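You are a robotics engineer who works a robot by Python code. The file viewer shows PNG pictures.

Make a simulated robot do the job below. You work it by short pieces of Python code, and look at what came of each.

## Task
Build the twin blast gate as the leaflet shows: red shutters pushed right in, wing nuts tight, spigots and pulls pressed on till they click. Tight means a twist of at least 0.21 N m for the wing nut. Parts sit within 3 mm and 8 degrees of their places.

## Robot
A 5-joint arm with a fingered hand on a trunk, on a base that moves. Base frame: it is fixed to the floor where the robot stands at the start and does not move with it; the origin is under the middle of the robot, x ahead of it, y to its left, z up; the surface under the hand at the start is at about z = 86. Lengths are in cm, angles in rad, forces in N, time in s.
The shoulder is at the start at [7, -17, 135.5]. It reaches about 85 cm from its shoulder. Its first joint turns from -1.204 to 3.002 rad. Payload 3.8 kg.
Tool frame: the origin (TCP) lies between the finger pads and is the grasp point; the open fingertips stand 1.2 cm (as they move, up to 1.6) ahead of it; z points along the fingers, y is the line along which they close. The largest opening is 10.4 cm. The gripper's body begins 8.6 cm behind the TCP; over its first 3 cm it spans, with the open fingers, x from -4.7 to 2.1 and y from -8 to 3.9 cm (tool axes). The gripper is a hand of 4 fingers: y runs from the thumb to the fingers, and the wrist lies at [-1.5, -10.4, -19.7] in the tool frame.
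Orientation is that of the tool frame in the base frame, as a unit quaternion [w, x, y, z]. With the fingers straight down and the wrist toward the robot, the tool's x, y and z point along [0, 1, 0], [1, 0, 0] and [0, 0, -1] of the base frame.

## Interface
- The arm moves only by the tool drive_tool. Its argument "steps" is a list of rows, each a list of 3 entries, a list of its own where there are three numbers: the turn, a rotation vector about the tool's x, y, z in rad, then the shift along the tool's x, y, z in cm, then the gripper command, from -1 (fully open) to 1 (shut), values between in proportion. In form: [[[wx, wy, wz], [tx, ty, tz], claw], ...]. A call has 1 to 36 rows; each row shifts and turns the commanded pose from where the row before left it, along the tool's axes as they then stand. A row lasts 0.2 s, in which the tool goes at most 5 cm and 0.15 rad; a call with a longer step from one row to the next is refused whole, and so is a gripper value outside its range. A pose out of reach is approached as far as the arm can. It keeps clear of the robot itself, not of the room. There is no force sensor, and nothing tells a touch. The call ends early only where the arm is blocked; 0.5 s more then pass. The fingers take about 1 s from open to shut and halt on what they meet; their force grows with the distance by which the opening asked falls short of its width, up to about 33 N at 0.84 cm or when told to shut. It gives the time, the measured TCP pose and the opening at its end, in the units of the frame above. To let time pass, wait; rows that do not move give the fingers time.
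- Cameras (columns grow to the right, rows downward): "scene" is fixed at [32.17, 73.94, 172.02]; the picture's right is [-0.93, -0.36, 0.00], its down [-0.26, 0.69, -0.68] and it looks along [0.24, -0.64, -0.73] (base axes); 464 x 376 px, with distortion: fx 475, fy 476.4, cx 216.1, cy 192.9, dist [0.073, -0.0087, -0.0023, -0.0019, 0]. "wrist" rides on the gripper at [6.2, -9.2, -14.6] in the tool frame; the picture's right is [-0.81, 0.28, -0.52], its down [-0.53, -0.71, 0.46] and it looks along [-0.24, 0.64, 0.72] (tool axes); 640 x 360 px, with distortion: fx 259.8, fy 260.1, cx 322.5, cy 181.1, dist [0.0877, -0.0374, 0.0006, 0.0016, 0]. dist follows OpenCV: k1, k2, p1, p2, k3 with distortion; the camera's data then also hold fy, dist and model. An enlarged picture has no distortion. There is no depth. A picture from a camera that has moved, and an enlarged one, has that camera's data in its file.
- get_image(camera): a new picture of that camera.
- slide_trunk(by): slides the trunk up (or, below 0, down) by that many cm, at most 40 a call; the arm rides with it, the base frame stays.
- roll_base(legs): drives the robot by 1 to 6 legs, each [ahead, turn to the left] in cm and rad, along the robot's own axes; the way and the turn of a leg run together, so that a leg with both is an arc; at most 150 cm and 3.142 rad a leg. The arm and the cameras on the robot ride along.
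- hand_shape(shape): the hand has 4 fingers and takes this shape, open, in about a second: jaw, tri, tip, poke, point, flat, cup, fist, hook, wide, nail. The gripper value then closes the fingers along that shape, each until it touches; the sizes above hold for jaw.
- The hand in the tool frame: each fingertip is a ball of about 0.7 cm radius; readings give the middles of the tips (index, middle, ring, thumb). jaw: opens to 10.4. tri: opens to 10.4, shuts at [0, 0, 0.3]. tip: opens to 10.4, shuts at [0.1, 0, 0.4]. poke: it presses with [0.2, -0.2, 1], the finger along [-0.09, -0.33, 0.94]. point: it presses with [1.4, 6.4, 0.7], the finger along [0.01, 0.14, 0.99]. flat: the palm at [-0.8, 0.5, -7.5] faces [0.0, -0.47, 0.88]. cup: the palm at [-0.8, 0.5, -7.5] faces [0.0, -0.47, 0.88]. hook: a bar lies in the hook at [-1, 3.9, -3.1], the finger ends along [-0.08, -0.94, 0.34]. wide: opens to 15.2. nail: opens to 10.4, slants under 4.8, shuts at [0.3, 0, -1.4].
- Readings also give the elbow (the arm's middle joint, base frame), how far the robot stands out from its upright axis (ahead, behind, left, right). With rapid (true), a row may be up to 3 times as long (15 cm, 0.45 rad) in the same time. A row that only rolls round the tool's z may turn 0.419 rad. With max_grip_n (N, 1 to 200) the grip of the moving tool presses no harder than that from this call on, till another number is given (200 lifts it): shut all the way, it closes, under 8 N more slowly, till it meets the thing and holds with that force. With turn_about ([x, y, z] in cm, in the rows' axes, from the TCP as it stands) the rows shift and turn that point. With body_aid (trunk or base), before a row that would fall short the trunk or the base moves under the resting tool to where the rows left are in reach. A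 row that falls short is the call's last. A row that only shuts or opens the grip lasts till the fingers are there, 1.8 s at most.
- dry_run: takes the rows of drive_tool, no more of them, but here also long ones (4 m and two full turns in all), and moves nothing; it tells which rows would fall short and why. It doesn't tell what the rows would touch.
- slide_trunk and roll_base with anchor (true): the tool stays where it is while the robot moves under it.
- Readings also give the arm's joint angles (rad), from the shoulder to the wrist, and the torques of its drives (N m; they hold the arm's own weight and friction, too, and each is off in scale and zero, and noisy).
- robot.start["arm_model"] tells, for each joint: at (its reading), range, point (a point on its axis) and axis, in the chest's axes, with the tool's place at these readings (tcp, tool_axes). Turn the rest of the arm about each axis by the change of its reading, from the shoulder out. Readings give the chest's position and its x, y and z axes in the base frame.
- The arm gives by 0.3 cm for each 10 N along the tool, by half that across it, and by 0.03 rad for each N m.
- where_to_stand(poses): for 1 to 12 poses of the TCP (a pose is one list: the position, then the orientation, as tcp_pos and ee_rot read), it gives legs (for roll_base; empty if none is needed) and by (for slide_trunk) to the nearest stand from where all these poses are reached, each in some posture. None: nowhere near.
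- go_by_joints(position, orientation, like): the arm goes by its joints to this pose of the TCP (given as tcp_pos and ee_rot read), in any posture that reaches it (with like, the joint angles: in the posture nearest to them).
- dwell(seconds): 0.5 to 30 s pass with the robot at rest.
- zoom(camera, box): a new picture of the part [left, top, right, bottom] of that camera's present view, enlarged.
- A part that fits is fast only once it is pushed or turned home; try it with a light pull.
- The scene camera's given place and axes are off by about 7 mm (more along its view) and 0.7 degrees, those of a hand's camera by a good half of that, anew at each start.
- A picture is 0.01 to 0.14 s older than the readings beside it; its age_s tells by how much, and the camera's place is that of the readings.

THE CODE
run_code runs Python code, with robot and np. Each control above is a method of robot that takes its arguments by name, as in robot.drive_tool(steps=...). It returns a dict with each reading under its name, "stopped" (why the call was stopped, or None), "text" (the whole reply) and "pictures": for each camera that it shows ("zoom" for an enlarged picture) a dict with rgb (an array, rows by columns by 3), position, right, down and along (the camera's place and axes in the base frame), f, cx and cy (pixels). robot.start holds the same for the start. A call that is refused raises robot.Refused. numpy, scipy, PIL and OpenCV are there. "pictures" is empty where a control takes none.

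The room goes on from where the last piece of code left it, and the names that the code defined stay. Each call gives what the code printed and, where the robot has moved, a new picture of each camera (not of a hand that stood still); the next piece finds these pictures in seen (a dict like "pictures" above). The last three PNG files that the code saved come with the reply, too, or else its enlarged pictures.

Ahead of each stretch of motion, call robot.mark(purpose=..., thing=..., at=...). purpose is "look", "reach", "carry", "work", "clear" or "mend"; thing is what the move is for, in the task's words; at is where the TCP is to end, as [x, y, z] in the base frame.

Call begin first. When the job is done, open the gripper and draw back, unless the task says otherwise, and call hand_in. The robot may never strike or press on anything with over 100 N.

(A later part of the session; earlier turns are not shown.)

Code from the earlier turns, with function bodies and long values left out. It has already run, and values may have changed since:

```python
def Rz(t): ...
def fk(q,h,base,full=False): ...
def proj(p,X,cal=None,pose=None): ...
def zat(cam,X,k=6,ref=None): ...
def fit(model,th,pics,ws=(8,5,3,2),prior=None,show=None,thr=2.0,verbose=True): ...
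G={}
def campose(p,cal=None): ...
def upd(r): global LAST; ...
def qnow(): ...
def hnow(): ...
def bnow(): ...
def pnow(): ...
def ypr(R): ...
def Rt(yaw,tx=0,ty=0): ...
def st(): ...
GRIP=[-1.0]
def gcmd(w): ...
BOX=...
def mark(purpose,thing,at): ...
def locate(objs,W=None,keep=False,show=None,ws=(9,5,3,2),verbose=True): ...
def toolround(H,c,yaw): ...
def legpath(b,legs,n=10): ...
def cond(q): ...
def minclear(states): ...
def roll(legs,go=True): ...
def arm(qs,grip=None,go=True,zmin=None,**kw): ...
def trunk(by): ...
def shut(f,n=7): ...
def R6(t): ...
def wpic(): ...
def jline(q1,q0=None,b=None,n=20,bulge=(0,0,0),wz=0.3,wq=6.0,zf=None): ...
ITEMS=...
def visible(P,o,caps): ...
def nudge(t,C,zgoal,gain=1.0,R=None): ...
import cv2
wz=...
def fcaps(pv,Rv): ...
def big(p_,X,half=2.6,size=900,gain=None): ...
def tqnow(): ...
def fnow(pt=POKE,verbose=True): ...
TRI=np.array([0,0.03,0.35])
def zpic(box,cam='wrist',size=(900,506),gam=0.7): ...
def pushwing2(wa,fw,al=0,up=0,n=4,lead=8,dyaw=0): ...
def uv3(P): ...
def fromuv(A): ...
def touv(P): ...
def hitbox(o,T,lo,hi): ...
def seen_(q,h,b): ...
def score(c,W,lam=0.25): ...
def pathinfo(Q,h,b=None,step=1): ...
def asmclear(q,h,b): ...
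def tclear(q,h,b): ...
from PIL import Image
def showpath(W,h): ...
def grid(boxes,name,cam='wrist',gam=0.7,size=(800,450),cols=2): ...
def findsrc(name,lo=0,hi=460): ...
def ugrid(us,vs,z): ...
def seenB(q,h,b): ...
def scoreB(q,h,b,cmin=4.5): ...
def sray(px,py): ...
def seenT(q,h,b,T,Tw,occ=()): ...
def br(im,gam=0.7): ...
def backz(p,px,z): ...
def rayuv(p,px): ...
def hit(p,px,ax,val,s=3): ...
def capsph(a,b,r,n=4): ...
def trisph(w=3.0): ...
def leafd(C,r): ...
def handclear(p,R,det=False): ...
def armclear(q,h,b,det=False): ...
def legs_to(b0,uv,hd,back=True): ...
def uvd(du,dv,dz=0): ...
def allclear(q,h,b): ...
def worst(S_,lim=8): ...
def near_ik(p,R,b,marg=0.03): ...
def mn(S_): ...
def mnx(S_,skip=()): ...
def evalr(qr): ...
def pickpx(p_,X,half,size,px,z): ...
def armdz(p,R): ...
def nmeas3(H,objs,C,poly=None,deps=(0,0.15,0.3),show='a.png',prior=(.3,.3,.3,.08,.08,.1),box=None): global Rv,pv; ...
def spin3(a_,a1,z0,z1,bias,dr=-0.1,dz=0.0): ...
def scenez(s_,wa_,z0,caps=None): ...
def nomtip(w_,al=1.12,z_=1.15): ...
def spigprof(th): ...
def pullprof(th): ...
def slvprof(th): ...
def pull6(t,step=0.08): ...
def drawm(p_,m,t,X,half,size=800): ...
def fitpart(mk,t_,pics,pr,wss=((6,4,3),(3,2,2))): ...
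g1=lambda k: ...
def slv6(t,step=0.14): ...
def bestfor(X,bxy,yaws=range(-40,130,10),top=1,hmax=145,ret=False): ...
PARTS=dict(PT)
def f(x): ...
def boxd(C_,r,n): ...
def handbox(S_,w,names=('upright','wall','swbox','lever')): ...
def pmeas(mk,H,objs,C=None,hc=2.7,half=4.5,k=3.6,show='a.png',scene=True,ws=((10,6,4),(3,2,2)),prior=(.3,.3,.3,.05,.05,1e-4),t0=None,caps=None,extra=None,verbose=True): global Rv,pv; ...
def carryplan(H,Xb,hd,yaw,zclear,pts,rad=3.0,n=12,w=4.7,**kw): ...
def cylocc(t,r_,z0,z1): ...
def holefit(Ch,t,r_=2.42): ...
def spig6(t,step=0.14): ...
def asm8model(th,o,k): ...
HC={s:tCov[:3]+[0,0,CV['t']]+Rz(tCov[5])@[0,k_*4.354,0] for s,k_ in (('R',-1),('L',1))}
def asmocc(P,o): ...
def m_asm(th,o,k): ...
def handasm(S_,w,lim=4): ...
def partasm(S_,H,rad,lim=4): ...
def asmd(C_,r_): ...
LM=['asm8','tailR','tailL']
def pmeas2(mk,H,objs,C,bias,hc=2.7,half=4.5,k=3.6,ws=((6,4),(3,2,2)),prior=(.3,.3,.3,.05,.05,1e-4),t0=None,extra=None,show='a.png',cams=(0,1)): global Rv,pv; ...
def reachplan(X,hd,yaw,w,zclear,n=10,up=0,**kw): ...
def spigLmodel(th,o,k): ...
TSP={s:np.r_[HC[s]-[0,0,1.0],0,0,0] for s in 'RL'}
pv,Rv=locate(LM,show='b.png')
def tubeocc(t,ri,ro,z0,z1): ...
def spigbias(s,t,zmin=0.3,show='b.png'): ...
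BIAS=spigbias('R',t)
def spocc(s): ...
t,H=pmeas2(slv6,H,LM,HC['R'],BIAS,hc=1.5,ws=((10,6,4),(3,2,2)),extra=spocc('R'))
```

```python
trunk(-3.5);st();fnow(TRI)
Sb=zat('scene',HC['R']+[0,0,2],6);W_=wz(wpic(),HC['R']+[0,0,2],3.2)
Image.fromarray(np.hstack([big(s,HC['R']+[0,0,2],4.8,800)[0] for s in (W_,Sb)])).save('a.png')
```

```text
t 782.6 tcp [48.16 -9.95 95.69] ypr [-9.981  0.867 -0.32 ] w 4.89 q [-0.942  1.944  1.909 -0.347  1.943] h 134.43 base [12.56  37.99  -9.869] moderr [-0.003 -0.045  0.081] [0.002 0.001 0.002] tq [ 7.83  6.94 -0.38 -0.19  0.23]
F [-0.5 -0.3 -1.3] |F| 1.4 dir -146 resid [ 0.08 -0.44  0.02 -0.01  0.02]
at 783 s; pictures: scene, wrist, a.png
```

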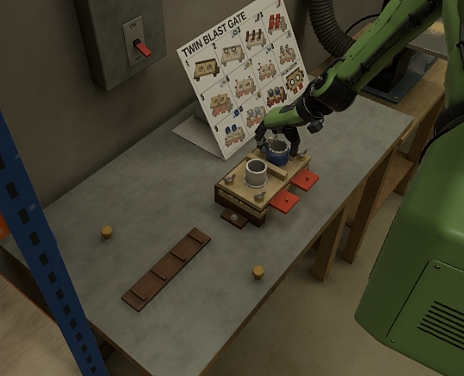

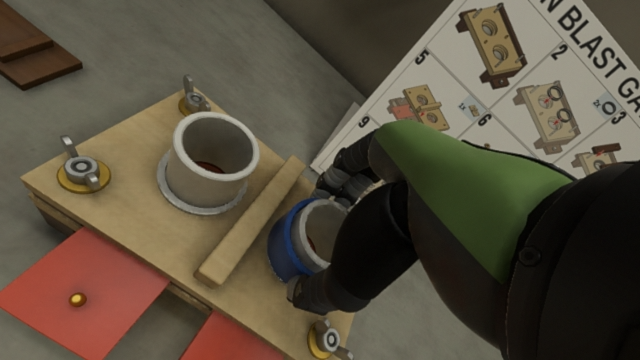

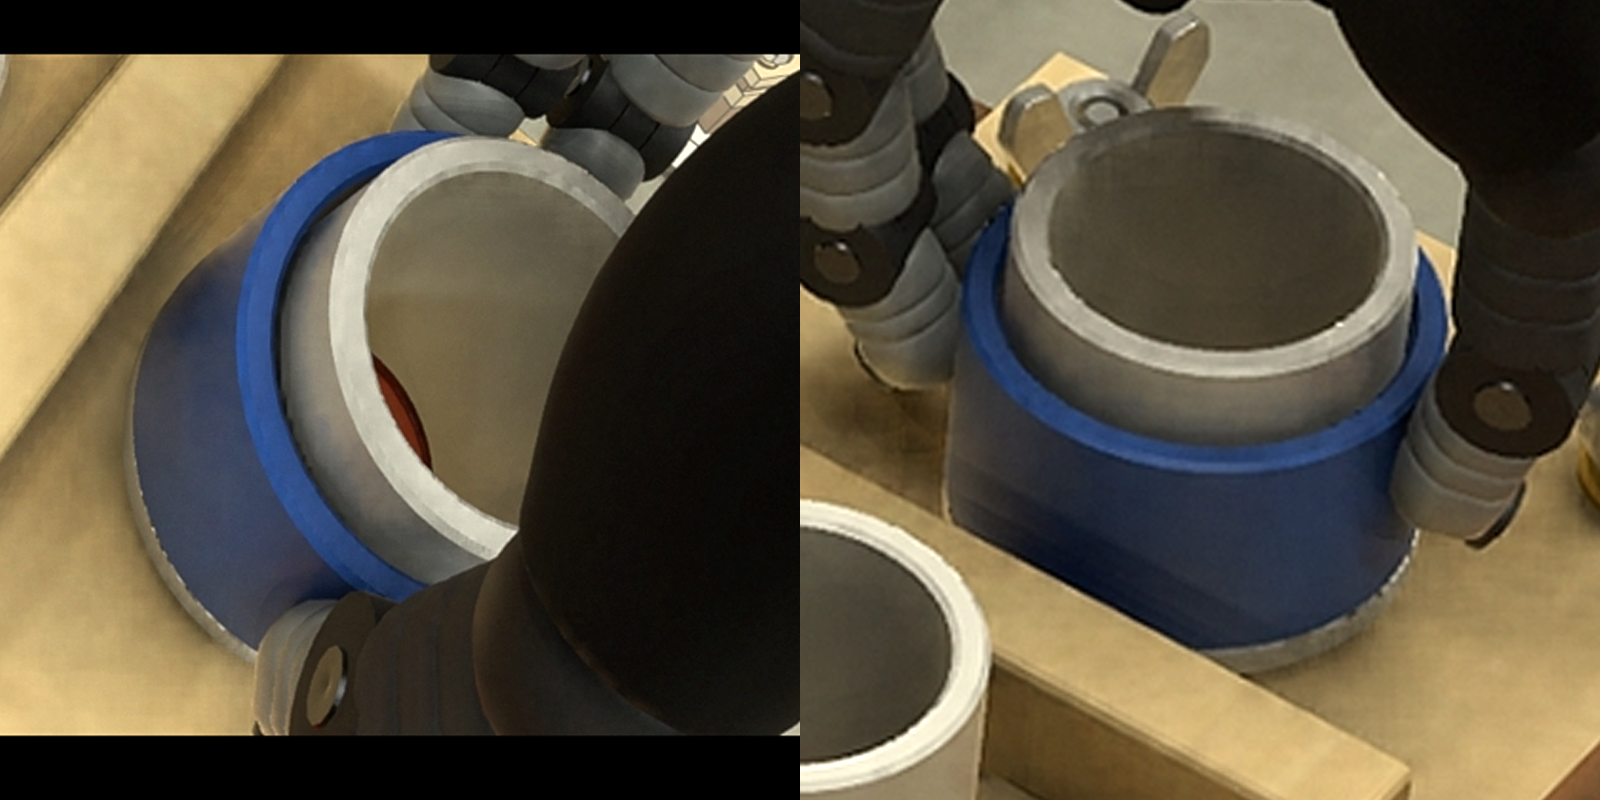

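```python
XS=PARTS['slv2'][:3]+[0,0,2.2];print(touv(XS))
for o in bestfor(XS,bnow()[:2],top=8,yaws=range(-10,100,5)): print(round(o[0],2),round(o[1]),o[2],o[3].round(2),round(o[4],1),np.round(cond(o[3]),2),minclear([(o[3],o[4],o[5])]),handbox([(o[3],o[4],o[5])],7.6))
```

```text
[[55.791 45.143 88.084]]
0.52 51 40 [-0.96  1.75  1.07  0.38  1.91] 124.6 [0.9  4.01] (np.float64(4.853310743286508), 'upright') {'upright': 3.2, 'wall': 5.3, 'zmin': 1.4}
0.62 56 40 [-0.95  1.62  1.01  0.4   1.85] 127.3 [0.99 3.94] (np.float64(4.85247981701575), 'upright') {'upright': 3.2, 'wall': 5.3, 'zmin': 1.4}
0.68 51 45 [-0.94  1.75  1.03  0.47  1.84] 123.6 [1.   4.18] (np.float64(4.585343456188562), 'upright') {'upright': 3.0, 'wall': 5.4, 'zmin': 1.4}
0.71 46 40 [-0.95  1.89  1.12  0.38  1.98] 121.5 [1.02 4.16] (np.float64(4.854207992960207), 'upright') {'upright': 3.2, 'wall': 5.3, 'zmin': 1.4}
0.77 61 35 [-0.96  1.5   0.96  0.34  1.87] 130.4 [1.03 3.8 ] (np.float64(4.767700324668036), 'wall') {'upright': 3.5, 'wall': 4.8, 'zmin': 1.4}
0.83 56 45 [-0.94  1.62  0.96  0.49  1.78] 126.4 [1.1  4.09] (np.float64(4.584600264247195), 'upright') {'upright': 3.0, 'wall': 5.4, 'zmin': 1.4}
0.84 61 40 [-0.94  1.49  0.92  0.43  1.8 ] 129.7 [1.12 3.92] (np.float64(4.85170492979932), 'upright') {'upright': 3.2, 'wall': 5.3, 'zmin': 1.4}
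0.96 56 35 [-0.97  1.62  1.05  0.3   1.93] 128.1 [0.9  3.82] (np.float64(4.768276893599252), 'wall') {'upright': 3.5, 'wall': 4.8, 'zmin': 1.4}
at 783 s; pictures: none, as the robot has not moved
```

```python
print(BOX)
for hd,yw in ((51,40),(53,37)):
    Q,h,hh,legs=reachplan(XS,hd,yw,7.6,93,up=4.6,n=14)
    print([touv(fk(x,hh,legpath(bnow(),legs,2)[-1])[0])[0].round(1).tolist() for x in [qnow()]+list(Q[2::3])])
    print([touv(fk(qnow(),hh,bb)[0])[0].round(1).tolist() for bb in legpath(bnow(),legs,6)])
```

```text
{'table': ([-38.4, 0, 80], [62, 54, 85.8]), 'wall': ([-200, 56, 0], [200, 90, 250]), 'swbox': ([7.2, 51, 108], [26.9, 60, 150]), 'lever': ([15.8, 46.2, 113.5], [18.2, 51, 117.5]), 'upright': ([66.5, 7, 0], [140, 60, 220]), 'sandtab': ([-85, -3, 80], [-49, 24, 100.5]), 'sandbelt': ([-85, 12, 80], [-54, 32, 150]), 'hose': ([-75, 28, 74], [-58, 56, 220]), 'sandbench': ([-110, 1, 0], [-42.5, 43, 74.5])}
arm first (np.float64(-1.8829179636993014), 'leaflet') {'nuts': 2.3, 'spigR': 1.8} {'upright': 3.2, 'wall': 3.0, 'swbox': 0.5, 'lever': -0.7, 'leaf': -1.5, 'zmin': 11.4}
roll first (np.float64(-3.3), 'upright') {'spigR': 1.7, 'spigL': 1.7} {'upright': -3.6, 'wall': 5.3, 'leaf': 10.7, 'zmin': 11.4}
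down (np.float64(4.8534026509745605), 'upright') {'slv2': 0.7} {'upright': 3.2, 'wall': 5.3, 'zmin': 1.4}
q [-0.96  1.76  1.08  0.38  1.91] h 124.4 carry 139.0 now 134.4 [0.9 4. ]
[[67.5, 22.4, 100.2], [65.1, 27.3, 98.8], [62.7, 32.2, 98.6], [60.1, 37.1, 99.5], [57.5, 41.9, 101.4]]
[[7.3, 17.2, 100.2], [18.3, 23.4, 100.2], [30.4, 27.1, 100.2], [43.0, 28.2, 100.2], [55.6, 26.6, 100.2], [67.5, 22.4, 100.2]]
arm first (np.float64(-2.025814146841493), 'leaflet') {'cover': 3.9, 'nuts': 1.8, 'spigR': 1.6} {'upright': 3.4, 'wall': 2.8, 'swbox': 0.5, 'lever': -0.1, 'leaf': -1.4, 'zmin': 10.6}
roll first (np.float64(-4.380384393894934), 'upright') {'spigR': 1.7, 'spigL': 1.7} {'upright': -3.7, 'wall': 5.0, 'leaf': 10.6, 'zmin': 10.6}
down (np.float64(4.874326364301), 'wall') {'slv2': 0.7} {'upright': 3.4, 'wall': 5.0, 'zmin': 1.4}
q [-0.97  1.71  1.08  0.33  1.94] h 126.1 carry 139.0 now 134.4 [0.9 3.9]
[[69.4, 21.4, 100.2], [66.6, 26.5, 98.4], [63.8, 31.7, 97.8], [60.8, 36.8, 98.3], [57.8, 41.8, 99.9]]
[[7.3, 17.2, 100.2], [18.7, 23.5, 100.2], [31.2, 27.2, 100.2], [44.2, 28.1, 100.2], [57.2, 26.2, 100.2], [69.4, 21.4, 100.2]]
at 783 s; pictures: none, as the robot has not moved
```

```python
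b2=np.r_[bnow()[:2],np.radians(51)];R_=Rt(40);q,h=near_ik(XS-R_@TRI,R_,b2,0.06);hh=hnow()+4.6;Q=jline(q,n=14)
for hd1 in (30,34,37,40,43):
    b1=np.r_[bnow()[:2],np.radians(hd1)]
    S_=[(qnow(),hh,bb) for bb in legpath(bnow(),[(0,b1[2]-bnow()[2])],20)]+[(x,hh,b1) for x in Q]+[(q,hh,bb) for bb in legpath(b1,[(0,b2[2]-b1[2])],10)]
    print(hd1,minclear(S_),handasm(S_,7.6),handbox(S_,7.6))
print([np.round(ypr(fk(x,hh,b1)[1])) for x in Q[::3]])
```

```text
30 (np.float64(0.09828167551170086), 'swbox') {'spigR': 1.7, 'spigL': 1.7} {'upright': 3.2, 'wall': 3.0, 'swbox': 0.6, 'lever': 2.6, 'leaf': 10.0, 'zmin': 11.4}
34 (np.float64(2.654737651468211), 'swbox') {'spigR': 1.7, 'spigL': 1.7} {'upright': 3.2, 'wall': 3.0, 'swbox': 2.9, 'lever': 5.6, 'leaf': 10.6, 'zmin': 11.4}
37 (np.float64(3.2008744611092665), 'wall') {'spigR': 1.7, 'spigL': 1.7} {'upright': 3.2, 'wall': 3.0, 'swbox': 5.2, 'lever': 7.7, 'leaf': 10.7, 'zmin': 11.4}
40 (np.float64(3.2175173639127137), 'wall') {'spigR': 1.7, 'spigL': 1.7} {'upright': 2.2, 'wall': 3.1, 'swbox': 6.4, 'lever': 10.6, 'leaf': 10.7, 'zmin': 11.4}
43 (np.float64(0.6727750230519063), 'upright') {'spigR': 1.7, 'spigL': 1.7} {'upright': -0.9, 'wall': 3.4, 'swbox': 8.2, 'lever': 13.8, 'leaf': 10.8, 'zmin': 11.4}
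[array([42.,  1.,  0.]), array([38.,  2.,  2.]), array([36.,  2.,  3.]), array([34.,  1.,  2.]), array([33.,  0.,  1.])]
at 783 s; pictures: none, as the robot has not moved
```

```python
mark('clear','sleeve',pnow()+[0,0,4.6])
GRIP[0]=gcmd(7.2);upd(robot.drive_tool(steps=[[[0,0,0],[0,0,0],gcmd(7.2)]]*2,max_grip_n=15))
trunk(hh-hnow())
mark('reach','sleeve',XS+[0,0,0.35])
roll([(0,np.radians(38)-bnow()[2])]);st()
b2=np.r_[bnow()[:2],np.radians(51)];q,h=near_ik(XS-R_@TRI,R_,b2,0.05);Q=jline(q,n=14)
S_=[(x,hnow(),bnow()) for x in Q];hb=handbox(S_,7.6);print(hb,minclear(S_));assert min(hb.values())>2.4
arm(Q,grip=gcmd(7.6));st()
roll([(0,b2[2]-bnow()[2])]);trunk(h+4.0-hnow());st()
t,_=pmeas(slv6,None,None,PARTS['slv2'][:3],hc=1.5,t0=PARTS['slv2'],prior=(.8,.8,.02,.003,.003,1e-4),scene=False,ws=((16,10,6,4),(3,2,2)));print(pv+Rv@TRI-t[:3])
```

```text
t 787.9 tcp [ 71.98  32.04 100.3 ] ypr [37.687  0.465 -0.611] w 6.95 q [-0.937  1.934  1.916 -0.356  1.932] h 139.13 base [12.6  37.73 37.9 ] moderr [ 0.075  0.16  -0.041] [-0.001 -0.001  0.001] tq [ 8.97  7.23 -0.27 -0.14  0.22]
{'upright': 5.9, 'wall': 3.0, 'swbox': 5.7, 'lever': 8.5, 'zmin': 11.5} (np.float64(3.154163450168434), 'wall')
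Traceback (most recent call last):
  File "code590", line 8, in <module>
    arm(Q,grip=gcmd(7.6));st()
    ~~~^^^^^^^^^^^^^^^^^^
  File "code72", line 26, in arm
    assert min(zs)>=(min(zs[0],zs[-1])-1.0 if zmin is None else zmin),('arm dips',min(zs),zs[0],zs[-1])
           ^^^^^^^^^^^^^^^^^^^^^^^^^^^^^^^^^^^^^^^^^^^^^^^^^^^^^^^^^^
AssertionError: ('arm dips', np.float64(98.68098847675567), np.float64(100.3405947654485), np.float64(103.12652275718509))
at 788 s; pictures: scene, wrist
```

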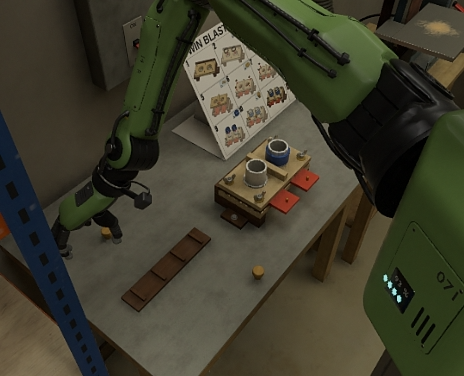

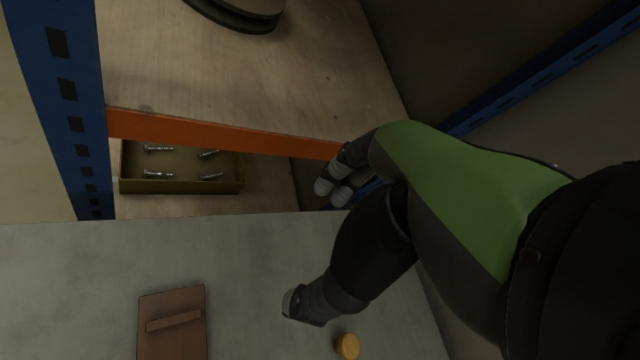

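```python
arm(Q,grip=gcmd(7.6),zmin=97);st()
roll([(0,b2[2]-bnow()[2])]);trunk(h+4.0-hnow());st()
t,_=pmeas(slv6,None,None,PARTS['slv2'][:3],hc=1.5,t0=PARTS['slv2'],prior=(.8,.8,.02,.003,.003,1e-4),scene=False,ws=((16,10,6,4),(3,2,2)));print(pv+Rv@TRI-t[:3])
```

```text
t 790.2 tcp [ 85.51  10.47 103.13] ypr [27.07   0.12   0.195] w 7.45 q [-0.956  1.765  1.08   0.377  1.918] h 139.08 base [12.62  37.77  37.867] moderr [-0.003  0.104 -0.093] [ 0.001  0.002 -0.   ] tq [ 6.95 10.24 -2.88 -0.24  0.23]
t 793.3 tcp [89.79 27.7  92.42] ypr [40.202  0.104 -0.048] w 7.45 q [-0.958  1.766  1.084  0.37   1.918] h 128.41 base [12.6  37.94 51.04] moderr [-0.005 -0.19  -0.039] [ 0.001  0.001 -0.   ] tq [ 6.42  9.84 -2.75 -0.24  0.19]
fit [89.634 27.575 85.927  0.    -0.001 -0.   ] n 155 med 0.25 inl 0.95
tilt [ 0. -0.] off [-0.122 -0.077  0.043] H [-0.026 -0.257  6.557] n [155]
tips in part frame [[3.02, 3.77, 6.12], [4.11, 2.45, 6.1], [-3.3, -2.78, 6.3]]
[0.21  0.215 6.207]
at 793 s; pictures: scene, wrist, a.png
```

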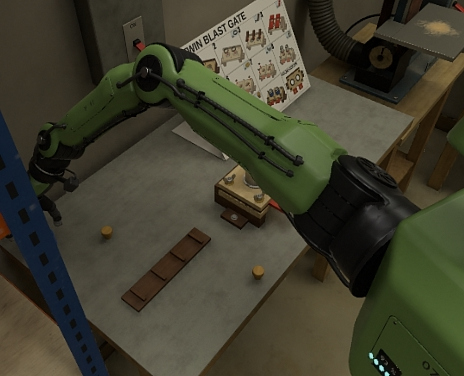

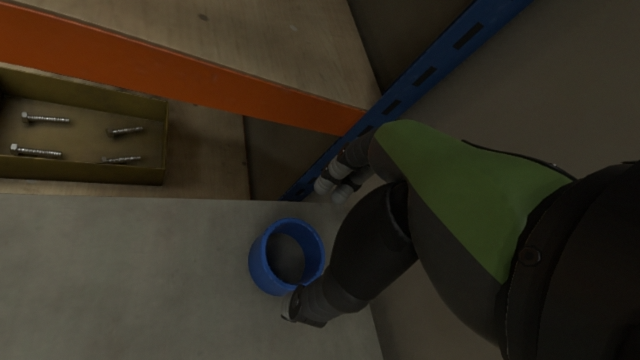

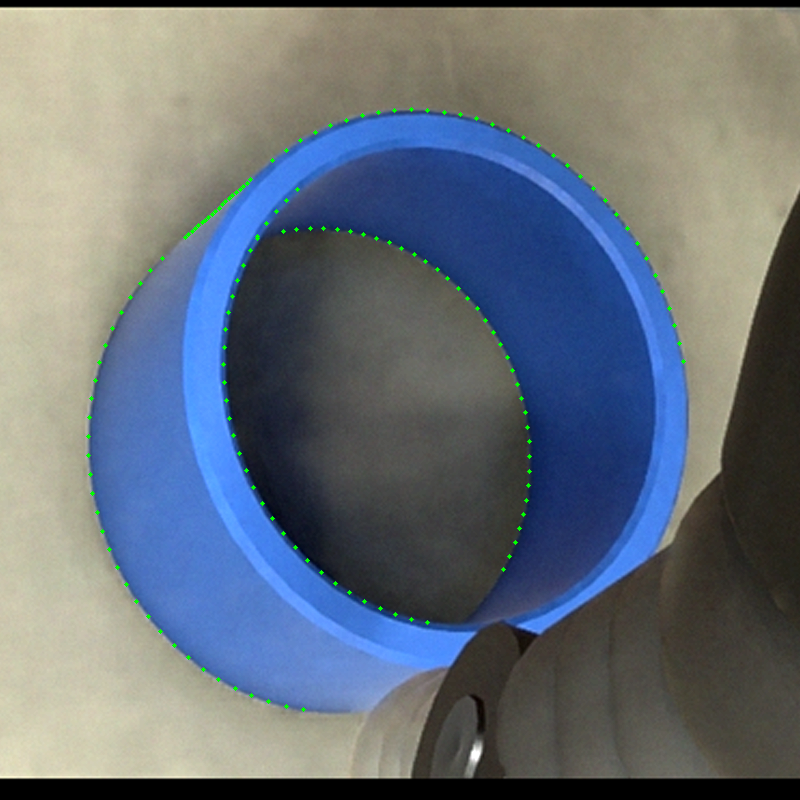

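```python
trunk(-3.95);shut(6,5);st()
t,H=pmeas(slv6,None,None,t[:3],hc=1.5,t0=t,scene=False,prior=(.3,.3,.05,.03,.03,1e-4))
ITEMS.pop('slv2')
hdL,ywL=-8,-8
bL=np.r_[bnow()[:2],np.radians(hdL)];p,R_=toolround(H,HC['L']+[0,0,5.5],ywL);q,h=near_ik(p,R_,bL,0.05);print(q,h,cond(q))
Q=jline(q,n=14)
for hh in (135,137,139,h+0.9):
  for hd1 in (36,38,40):
    b1=np.r_[bnow()[:2],np.radians(hd1)]
    S_=[(qnow(),hh,bb) for bb in legpath(bnow(),[(0,b1[2]-bnow()[2])],10)]+[(x,hh,b1) for x in Q]+[(q,hh,bb) for bb in legpath(b1,[(0,bL[2]-b1[2])],20)]
    print(round(hh,1),hd1,minclear(S_),handasm(S_,5.6),partasm(S_,H,2.85),handbox(S_,5.6))
S_=[(q,x,bL) for x in np.linspace(h,h-5.0,12)];print('  ',handasm(S_,5.6),handasm(S_,6.8),minclear(S_))
```

```text
t 796.9 tcp [89.89 27.75 88.44] ypr [40.202  0.104 -0.048] w 4.97 q [-0.958  1.766  1.084  0.37   1.918] h 124.57 base [12.74  37.96  51.036] moderr [-0.044 -0.155 -0.179] [ 0.001  0.001 -0.   ] tq [ 7.05 10.44 -3.08 -0.18  0.23]
fit [89.76  27.553 85.913 -0.011 -0.004 -0.   ] n 100 med 0.2 inl 0.93
tilt [-0.5 -0.4] off [ 0.127  0.017 -0.013] H [-0.079 -0.148  2.576] n [100]
tips in part frame [[1.84, 2.84, 2.21], [2.97, 1.6, 2.14], [-2.53, -2.1, 2.24]]
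[-0.919  2.078  2.129 -0.548  2.084] 137.09608068504255 (np.float64(0.46127816172757186), np.float64(4.430203482917976))
135 36 (np.float64(3.0665340654980766), 'wall') {'nuts': 2.7, 'spigL': 0.3} {'cover': 3.4, 'bar': 1.6, 'nuts': 1.2, 'spigR': 3.0, 'spigL': 0.0, 'pull1': 3.1} {'upright': 3.3, 'wall': 3.6, 'swbox': 4.5, 'lever': 6.0, 'leaf': 14.1, 'zmin': 7.1}
135 38 (np.float64(2.2051699419300177), 'upright') {'nuts': 2.7, 'spigL': 0.3} {'cover': 3.4, 'bar': 1.6, 'nuts': 1.2, 'spigR': 3.0, 'spigL': 0.0, 'pull1': 3.2} {'upright': 1.4, 'wall': 3.6, 'swbox': 5.8, 'lever': 7.9, 'leaf': 14.7, 'zmin': 7.1}
135 40 (np.float64(0.27577764671912197), 'upright') {'nuts': 2.7, 'spigL': 0.3} {'cover': 3.4, 'bar': 1.6, 'nuts': 1.2, 'spigR': 3.0, 'spigL': 0.0, 'pull1': 3.5} {'upright': -0.5, 'wall': 3.6, 'swbox': 6.4, 'lever': 10.0, 'leaf': 14.7, 'zmin': 7.1}
137 36 (np.float64(3.0665340654980766), 'wall') {'spigL': 2.3} {'bar': 3.6, 'nuts': 3.2, 'spigR': 3.1, 'spigL': 0.9} {'upright': 3.3, 'wall': 3.6, 'swbox': 4.5, 'lever': 6.4, 'leaf': 14.9, 'zmin': 9.1}
137 38 (np.float64(2.2051699419300177), 'upright') {'spigL': 2.3} {'bar': 3.6, 'nuts': 3.2, 'spigR': 3.1, 'spigL': 0.9} {'upright': 1.4, 'wall': 3.6, 'swbox': 5.8, 'lever': 8.2, 'zmin': 9.1}
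137 40 (np.float64(0.27577764671912197), 'upright') {'spigL': 2.3} {'bar': 3.6, 'nuts': 3.2, 'spigR': 3.1, 'spigL': 0.9} {'upright': -0.5, 'wall': 3.6, 'swbox': 6.4, 'lever': 10.3, 'zmin': 9.1}
139 36 (np.float64(3.0665340654980766), 'wall') {} {'spigL': 2.9} {'upright': 3.3, 'wall': 3.6, 'swbox': 4.5, 'lever': 7.1, 'zmin': 11.1}
139 38 (np.float64(2.2051699419300177), 'upright') {} {'spigL': 2.9} {'upright': 1.4, 'wall': 3.6, 'swbox': 5.8, 'lever': 8.8, 'zmin': 11.1}
139 40 (np.float64(0.27577764671912197), 'upright') {} {'spigL': 2.9} {'upright': -0.5, 'wall': 3.6, 'swbox': 6.4, 'lever': 10.8, 'zmin': 11.1}
138.0 36 (np.float64(3.0665340654980766), 'wall') {'spigL': 3.3} {'spigR': 3.5, 'spigL': 1.9} {'upright': 3.3, 'wall': 3.6, 'swbox': 4.5, 'lever': 6.7, 'zmin': 10.1}
138.0 38 (np.float64(2.2051699419300177), 'upright') {'spigL': 3.3} {'spigR': 3.5, 'spigL': 1.9} {'upright': 1.4, 'wall': 3.6, 'swbox': 5.8, 'lever': 8.5, 'zmin': 10.1}
138.0 40 (np.float64(0.27577764671912197), 'upright') {'spigL': 3.3} {'spigR': 3.5, 'spigL': 1.9} {'upright': -0.5, 'wall': 3.6, 'swbox': 6.4, 'lever': 10.5, 'zmin': 10.1}
   {'cover': 1.9, 'bar': 2.3, 'nuts': 0.6, 'spigR': 2.7, 'spigL': -0.4} {'cover': 1.9, 'bar': 2.2, 'tails': 3.7, 'nuts': 0.4, 'spigR': 2.7, 'spigL': 0.2} (np.float64(13.233508324117015), 'leaflet')
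at 797 s; pictures: scene, wrist, a.png
```

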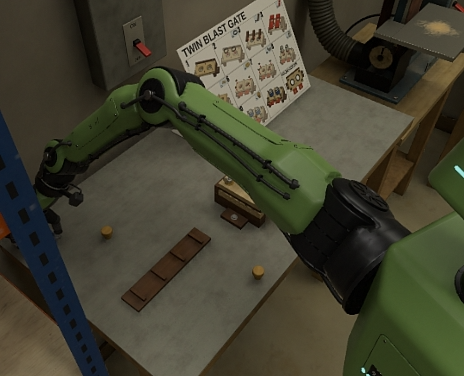

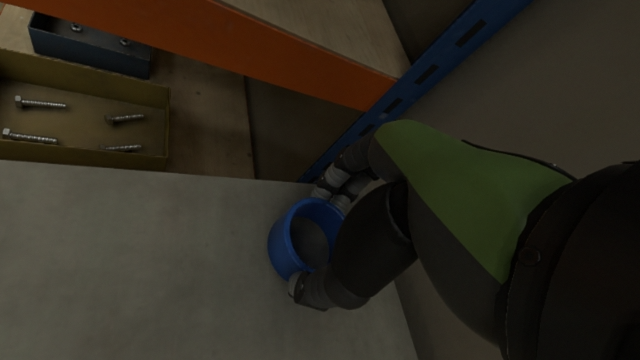

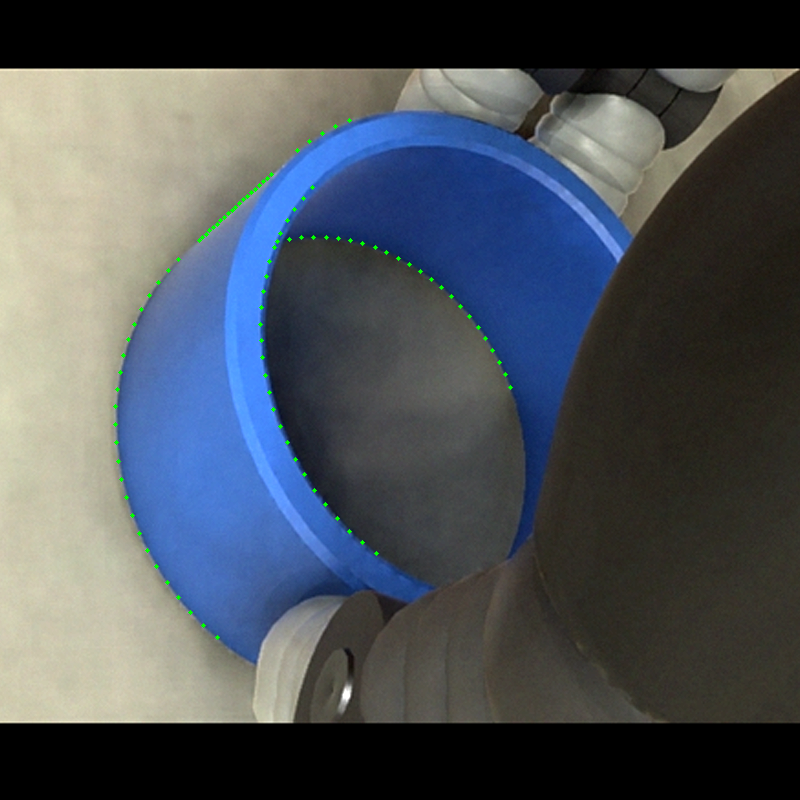

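```python
H=(np.array([-0.02,-0.22,2.5]),H[1])
p,R_=toolround(H,HC['L']+[0,0,5.5],ywL);mark('carry','sleeve',p-[0,0,5.0])
trunk(138.0-hnow());roll([(0,np.radians(35.5)-bnow()[2])])
bL=np.r_[bnow()[:2],np.radians(hdL)];q,h=near_ik(p,R_,bL,0.05);Q=jline(q,n=14)
S_=[(x,hnow(),bnow()) for x in Q];hb=handbox(S_,5.6);print(hb,minclear(S_));assert min(hb.values())>2.4
arm(Q,zmin=95);roll([(0,bL[2]-bnow()[2])]);st()
pv,Rv=locate(LM,show='c.png')
t,H=pmeas2(slv6,H,LM,HC['L'],BIAS,hc=1.5,ws=((10,6,4),(3,2,2)));BIAS=spigbias('L',t)
t,H=pmeas2(slv6,H,LM,HC['L'],BIAS,hc=1.5,ws=((10,6,4),(3,2,2)))
```

```text
{'upright': 3.8, 'wall': 5.3, 'swbox': 6.0, 'lever': 7.5, 'zmin': 10.0} (np.float64(4.629876241336435), 'upright')
t 806.0 tcp [ 50.64  -1.92 101.82] ypr [-8.275 -0.017  0.895] w 4.92 q [-0.916  2.08   2.126 -0.545  2.093] h 137.86 base [12.64  37.86  -8.106] moderr [-0.052 -0.023 -0.086] [0.001 0.003 0.002] tq [ 8.99  7.33 -0.16 -0.32  0.28]
vis [ 50.713  -1.785 101.851] [-8.303 -0.024  0.88 ] adj [ 0.14   0.068  0.868  0.037  0.036 -0.039] n [('asm8', 116), ('tailL', 10)] med 0.11 inl 0.99
fit [50.605 -1.839 99.287 -0.002 -0.01  -0.846] n 260 med 0.24 inl 0.95
tilt [ 0.1 -0.6] off [ 0.11  -0.096  6.355] H [-0.106 -0.101  2.557] n [95, 165]
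fit [ 0.    -0.014] n 51 med 0.13 inl 1.0
fit [ 0.1  -0.11] n 114 med 0.21 inl 0.97
bias [array([ 0.005, -0.014]), array([ 0.129, -0.073])]
fit [50.635 -1.927 99.202 -0.002 -0.013 -0.846] n 263 med 0.19 inl 0.96
tilt [ 0.1 -0.8] off [ 0.166 -0.17   6.27 ] H [-0.19  -0.058  2.641] n [98, 165]
at 806 s; pictures: scene, wrist, c.png, b.png, a.png
```

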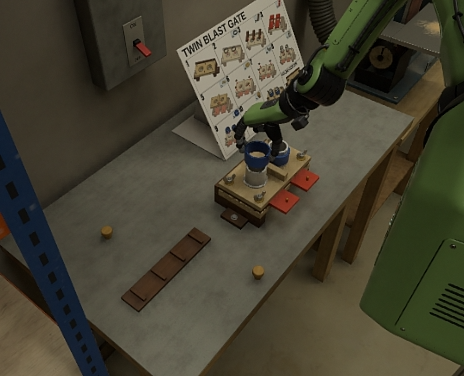

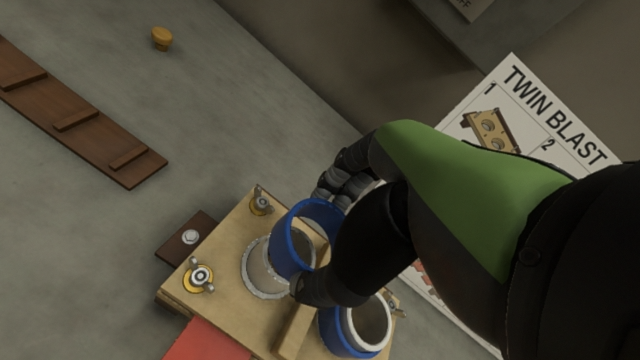

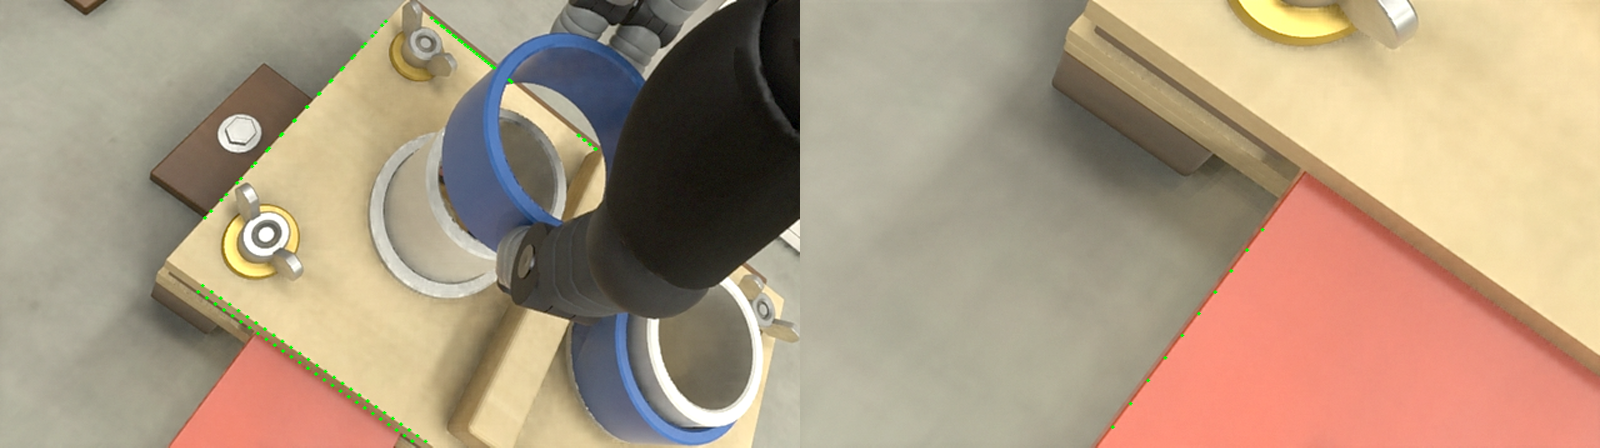

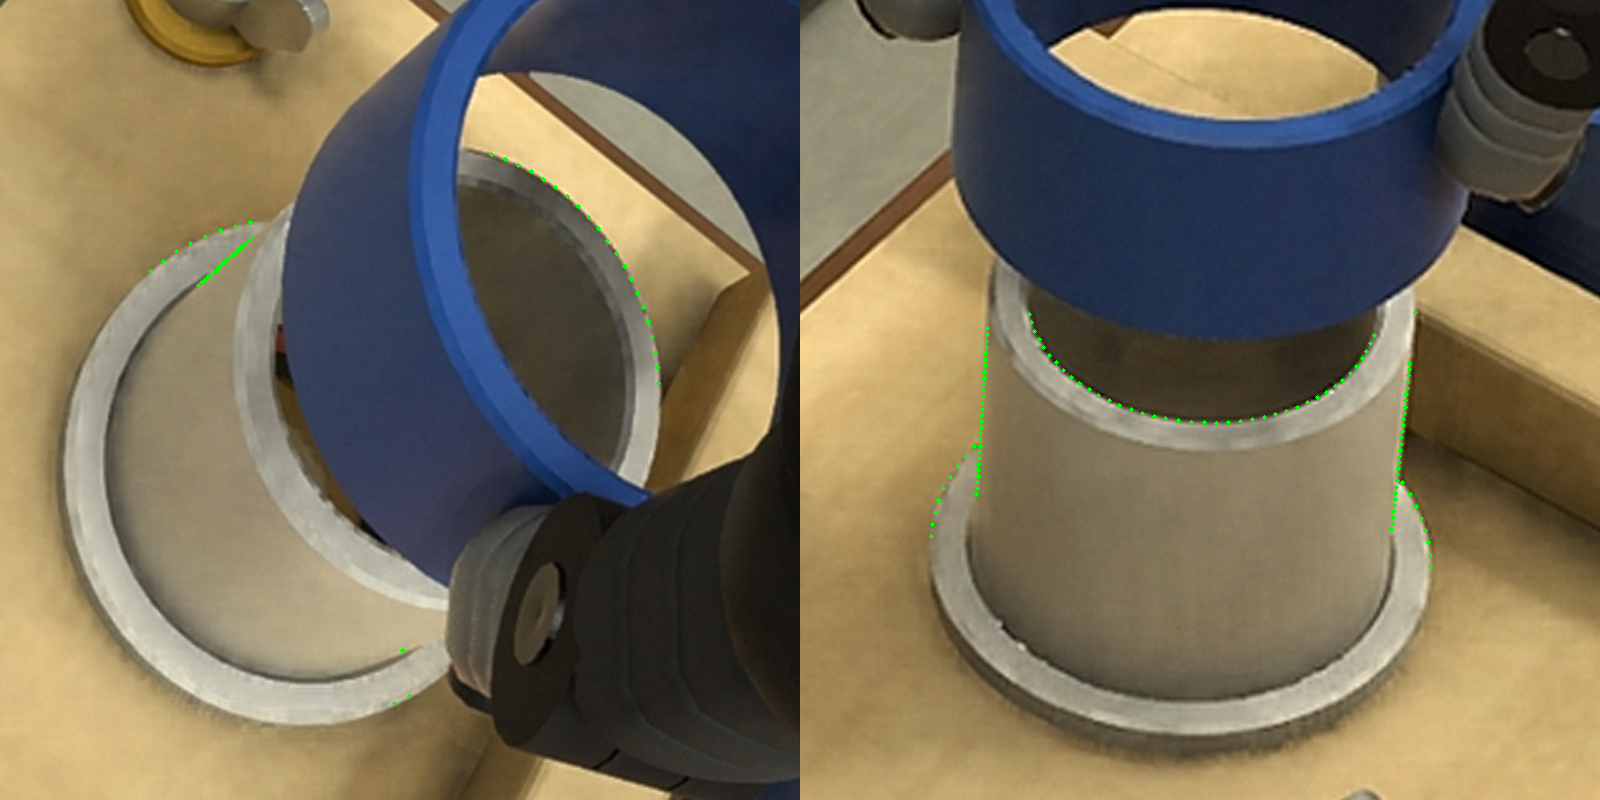

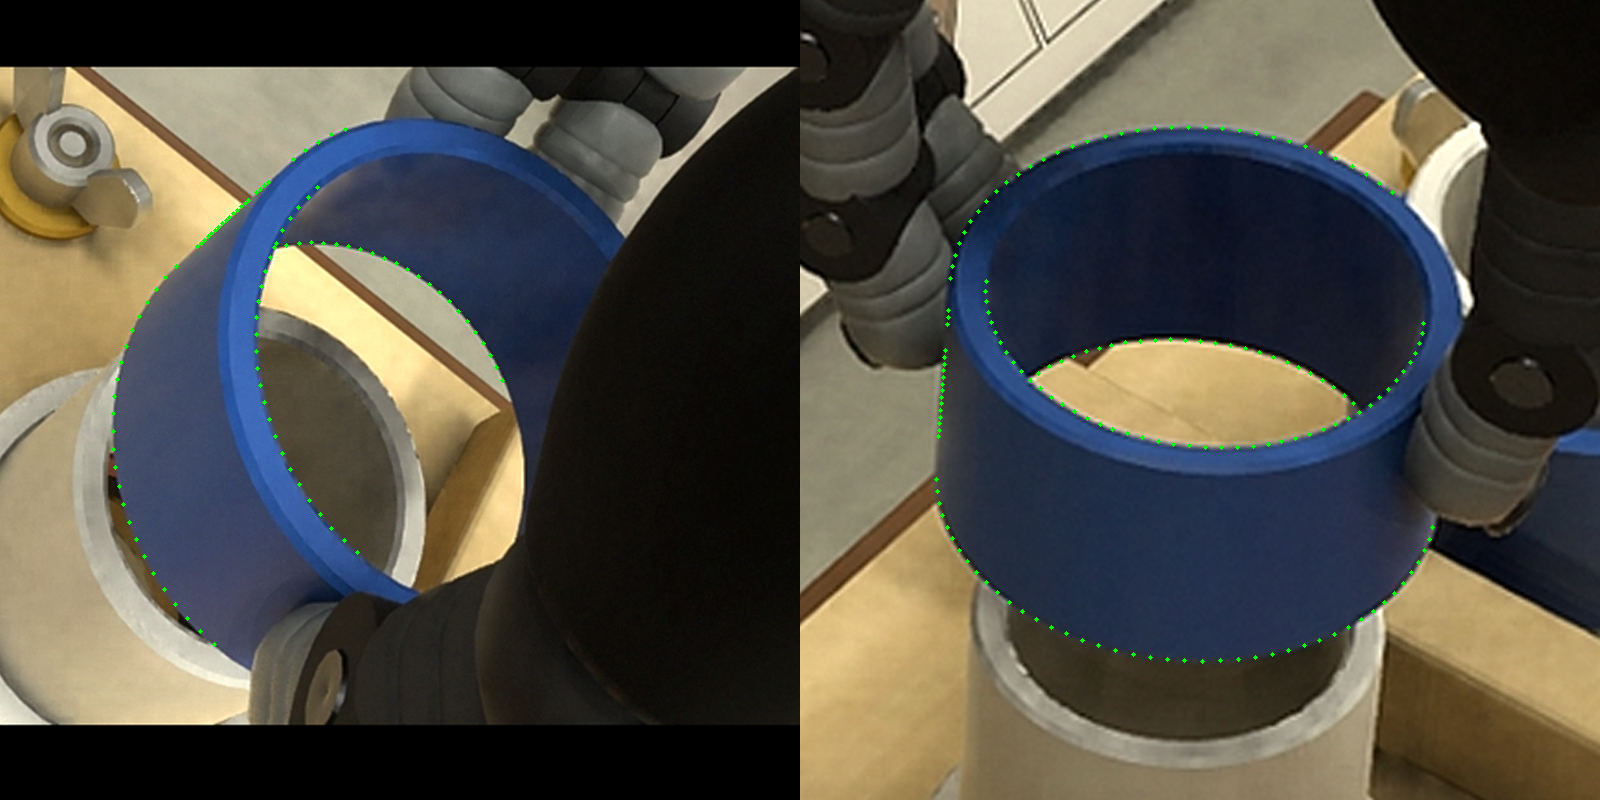

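```python
tm=np.r_[HC['L']+Rz(G['ba'])@np.array([0.14,-0.135,6.31]),t[3:]]
nudge(tm,HC['L'],4.8)
t,H=pmeas2(slv6,H,LM,HC['L'],BIAS,hc=1.5,ws=((10,6,4),(3,2,2)));B2=spigbias('L',t)
t,H=pmeas2(slv6,H,LM,HC['L'],[B2[0],BIAS[1]],hc=1.5,ws=((10,6,4),(3,2,2)))
```

```text
t 807.5 tcp [ 50.63  -1.75 100.25] ypr [-8.276 -0.103  0.82 ] w 4.92 q [-0.918  2.084  2.133 -0.552  2.094] h 136.36 base [12.68  37.85  -8.065] moderr [-0.019 -0.075 -0.141] [ 0.001 -0.    -0.001] tq [ 8.95  6.36 -0.07 -0.24  0.22]
fit [50.58  -1.756 97.708 -0.002 -0.014 -0.843] n 261 med 0.28 inl 0.92
tilt [ 0.1 -0.8] off [ 0.061 -0.025  4.775] H [-0.201 -0.024  2.683] n [98, 163]
fit [ 0.007 -0.033] n 29 med 0.09 inl 1.0
fit [ 0.097 -0.114] n 71 med 0.23 inl 0.94
bias [array([ 0.017, -0.029]), array([ 0.127, -0.078])]
fit [50.554 -1.718 97.734 -0.001 -0.005 -0.845] n 252 med 0.34 inl 0.81
tilt [ 0.1 -0.3] off [0.024 0.003 4.802] H [-0.18  -0.056  2.624] n [87, 165]
at 808 s; pictures: scene, wrist, b.png, a.png
```

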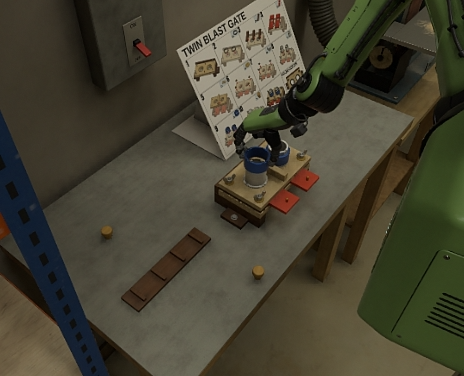

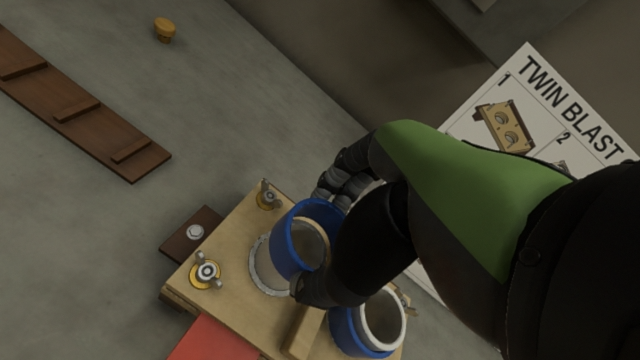

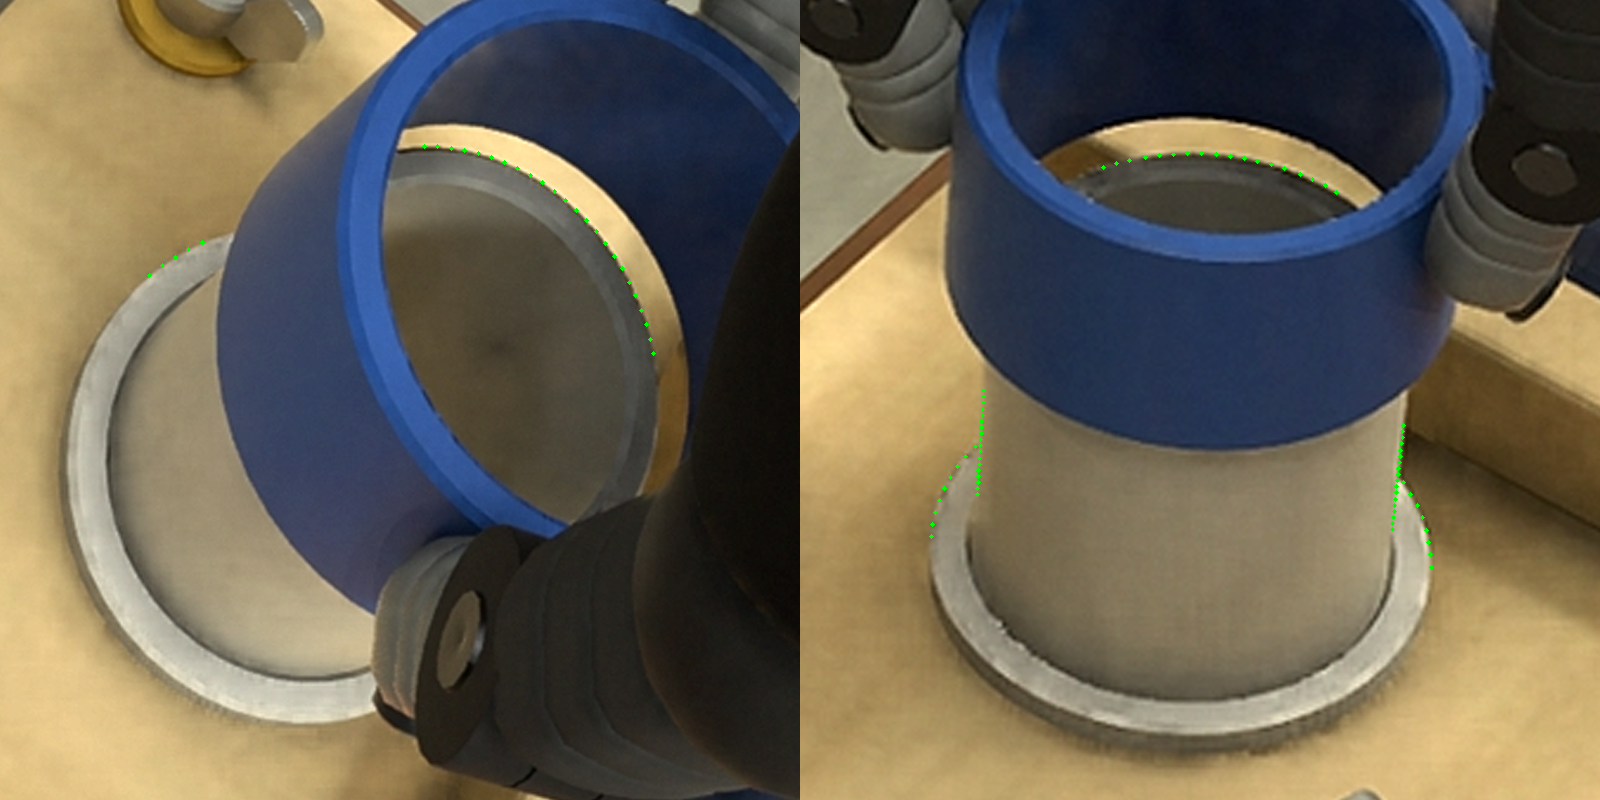

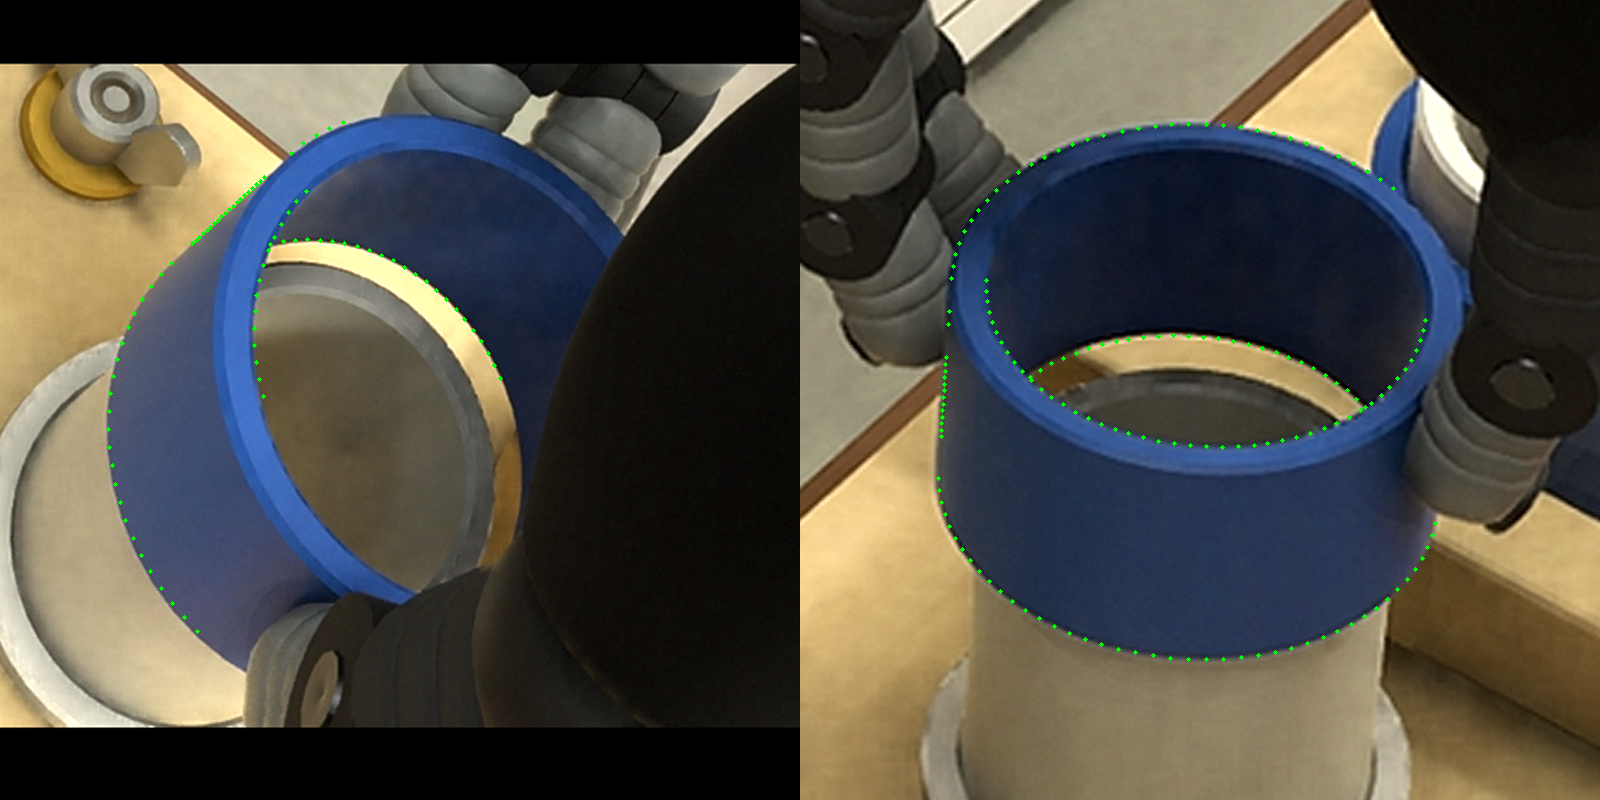

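```python
z0=pnow()[2];tq0=tqnow().copy()
trunk(-1.0);st();F=fnow(TRI)
Sb=zat('scene',HC['L']+[0,0,4],6);W_=wz(wpic(),HC['L']+[0,0,4],3.2)
Image.fromarray(np.hstack([big(s,HC['L']+[0,0,4],4.8,800)[0] for s in (W_,Sb)])).save('a.png')
```

```text
t 808.3 tcp [50.53 -1.81 99.36] ypr [-8.276 -0.092  0.982] w 4.92 q [-0.918  2.079  2.131 -0.55   2.091] h 135.37 base [12.6   37.91  -8.065] moderr [ 0.009 -0.112  0.018] [ 0.003 -0.     0.001] tq [ 9.81  6.35 -0.17 -0.33  0.18]
F [-1.2 -0.9  1.7] |F| 2.3 dir -142 resid [ 0.31 -0.47 -0.14  0.06 -0.03]
at 808 s; pictures: scene, wrist, a.png
```

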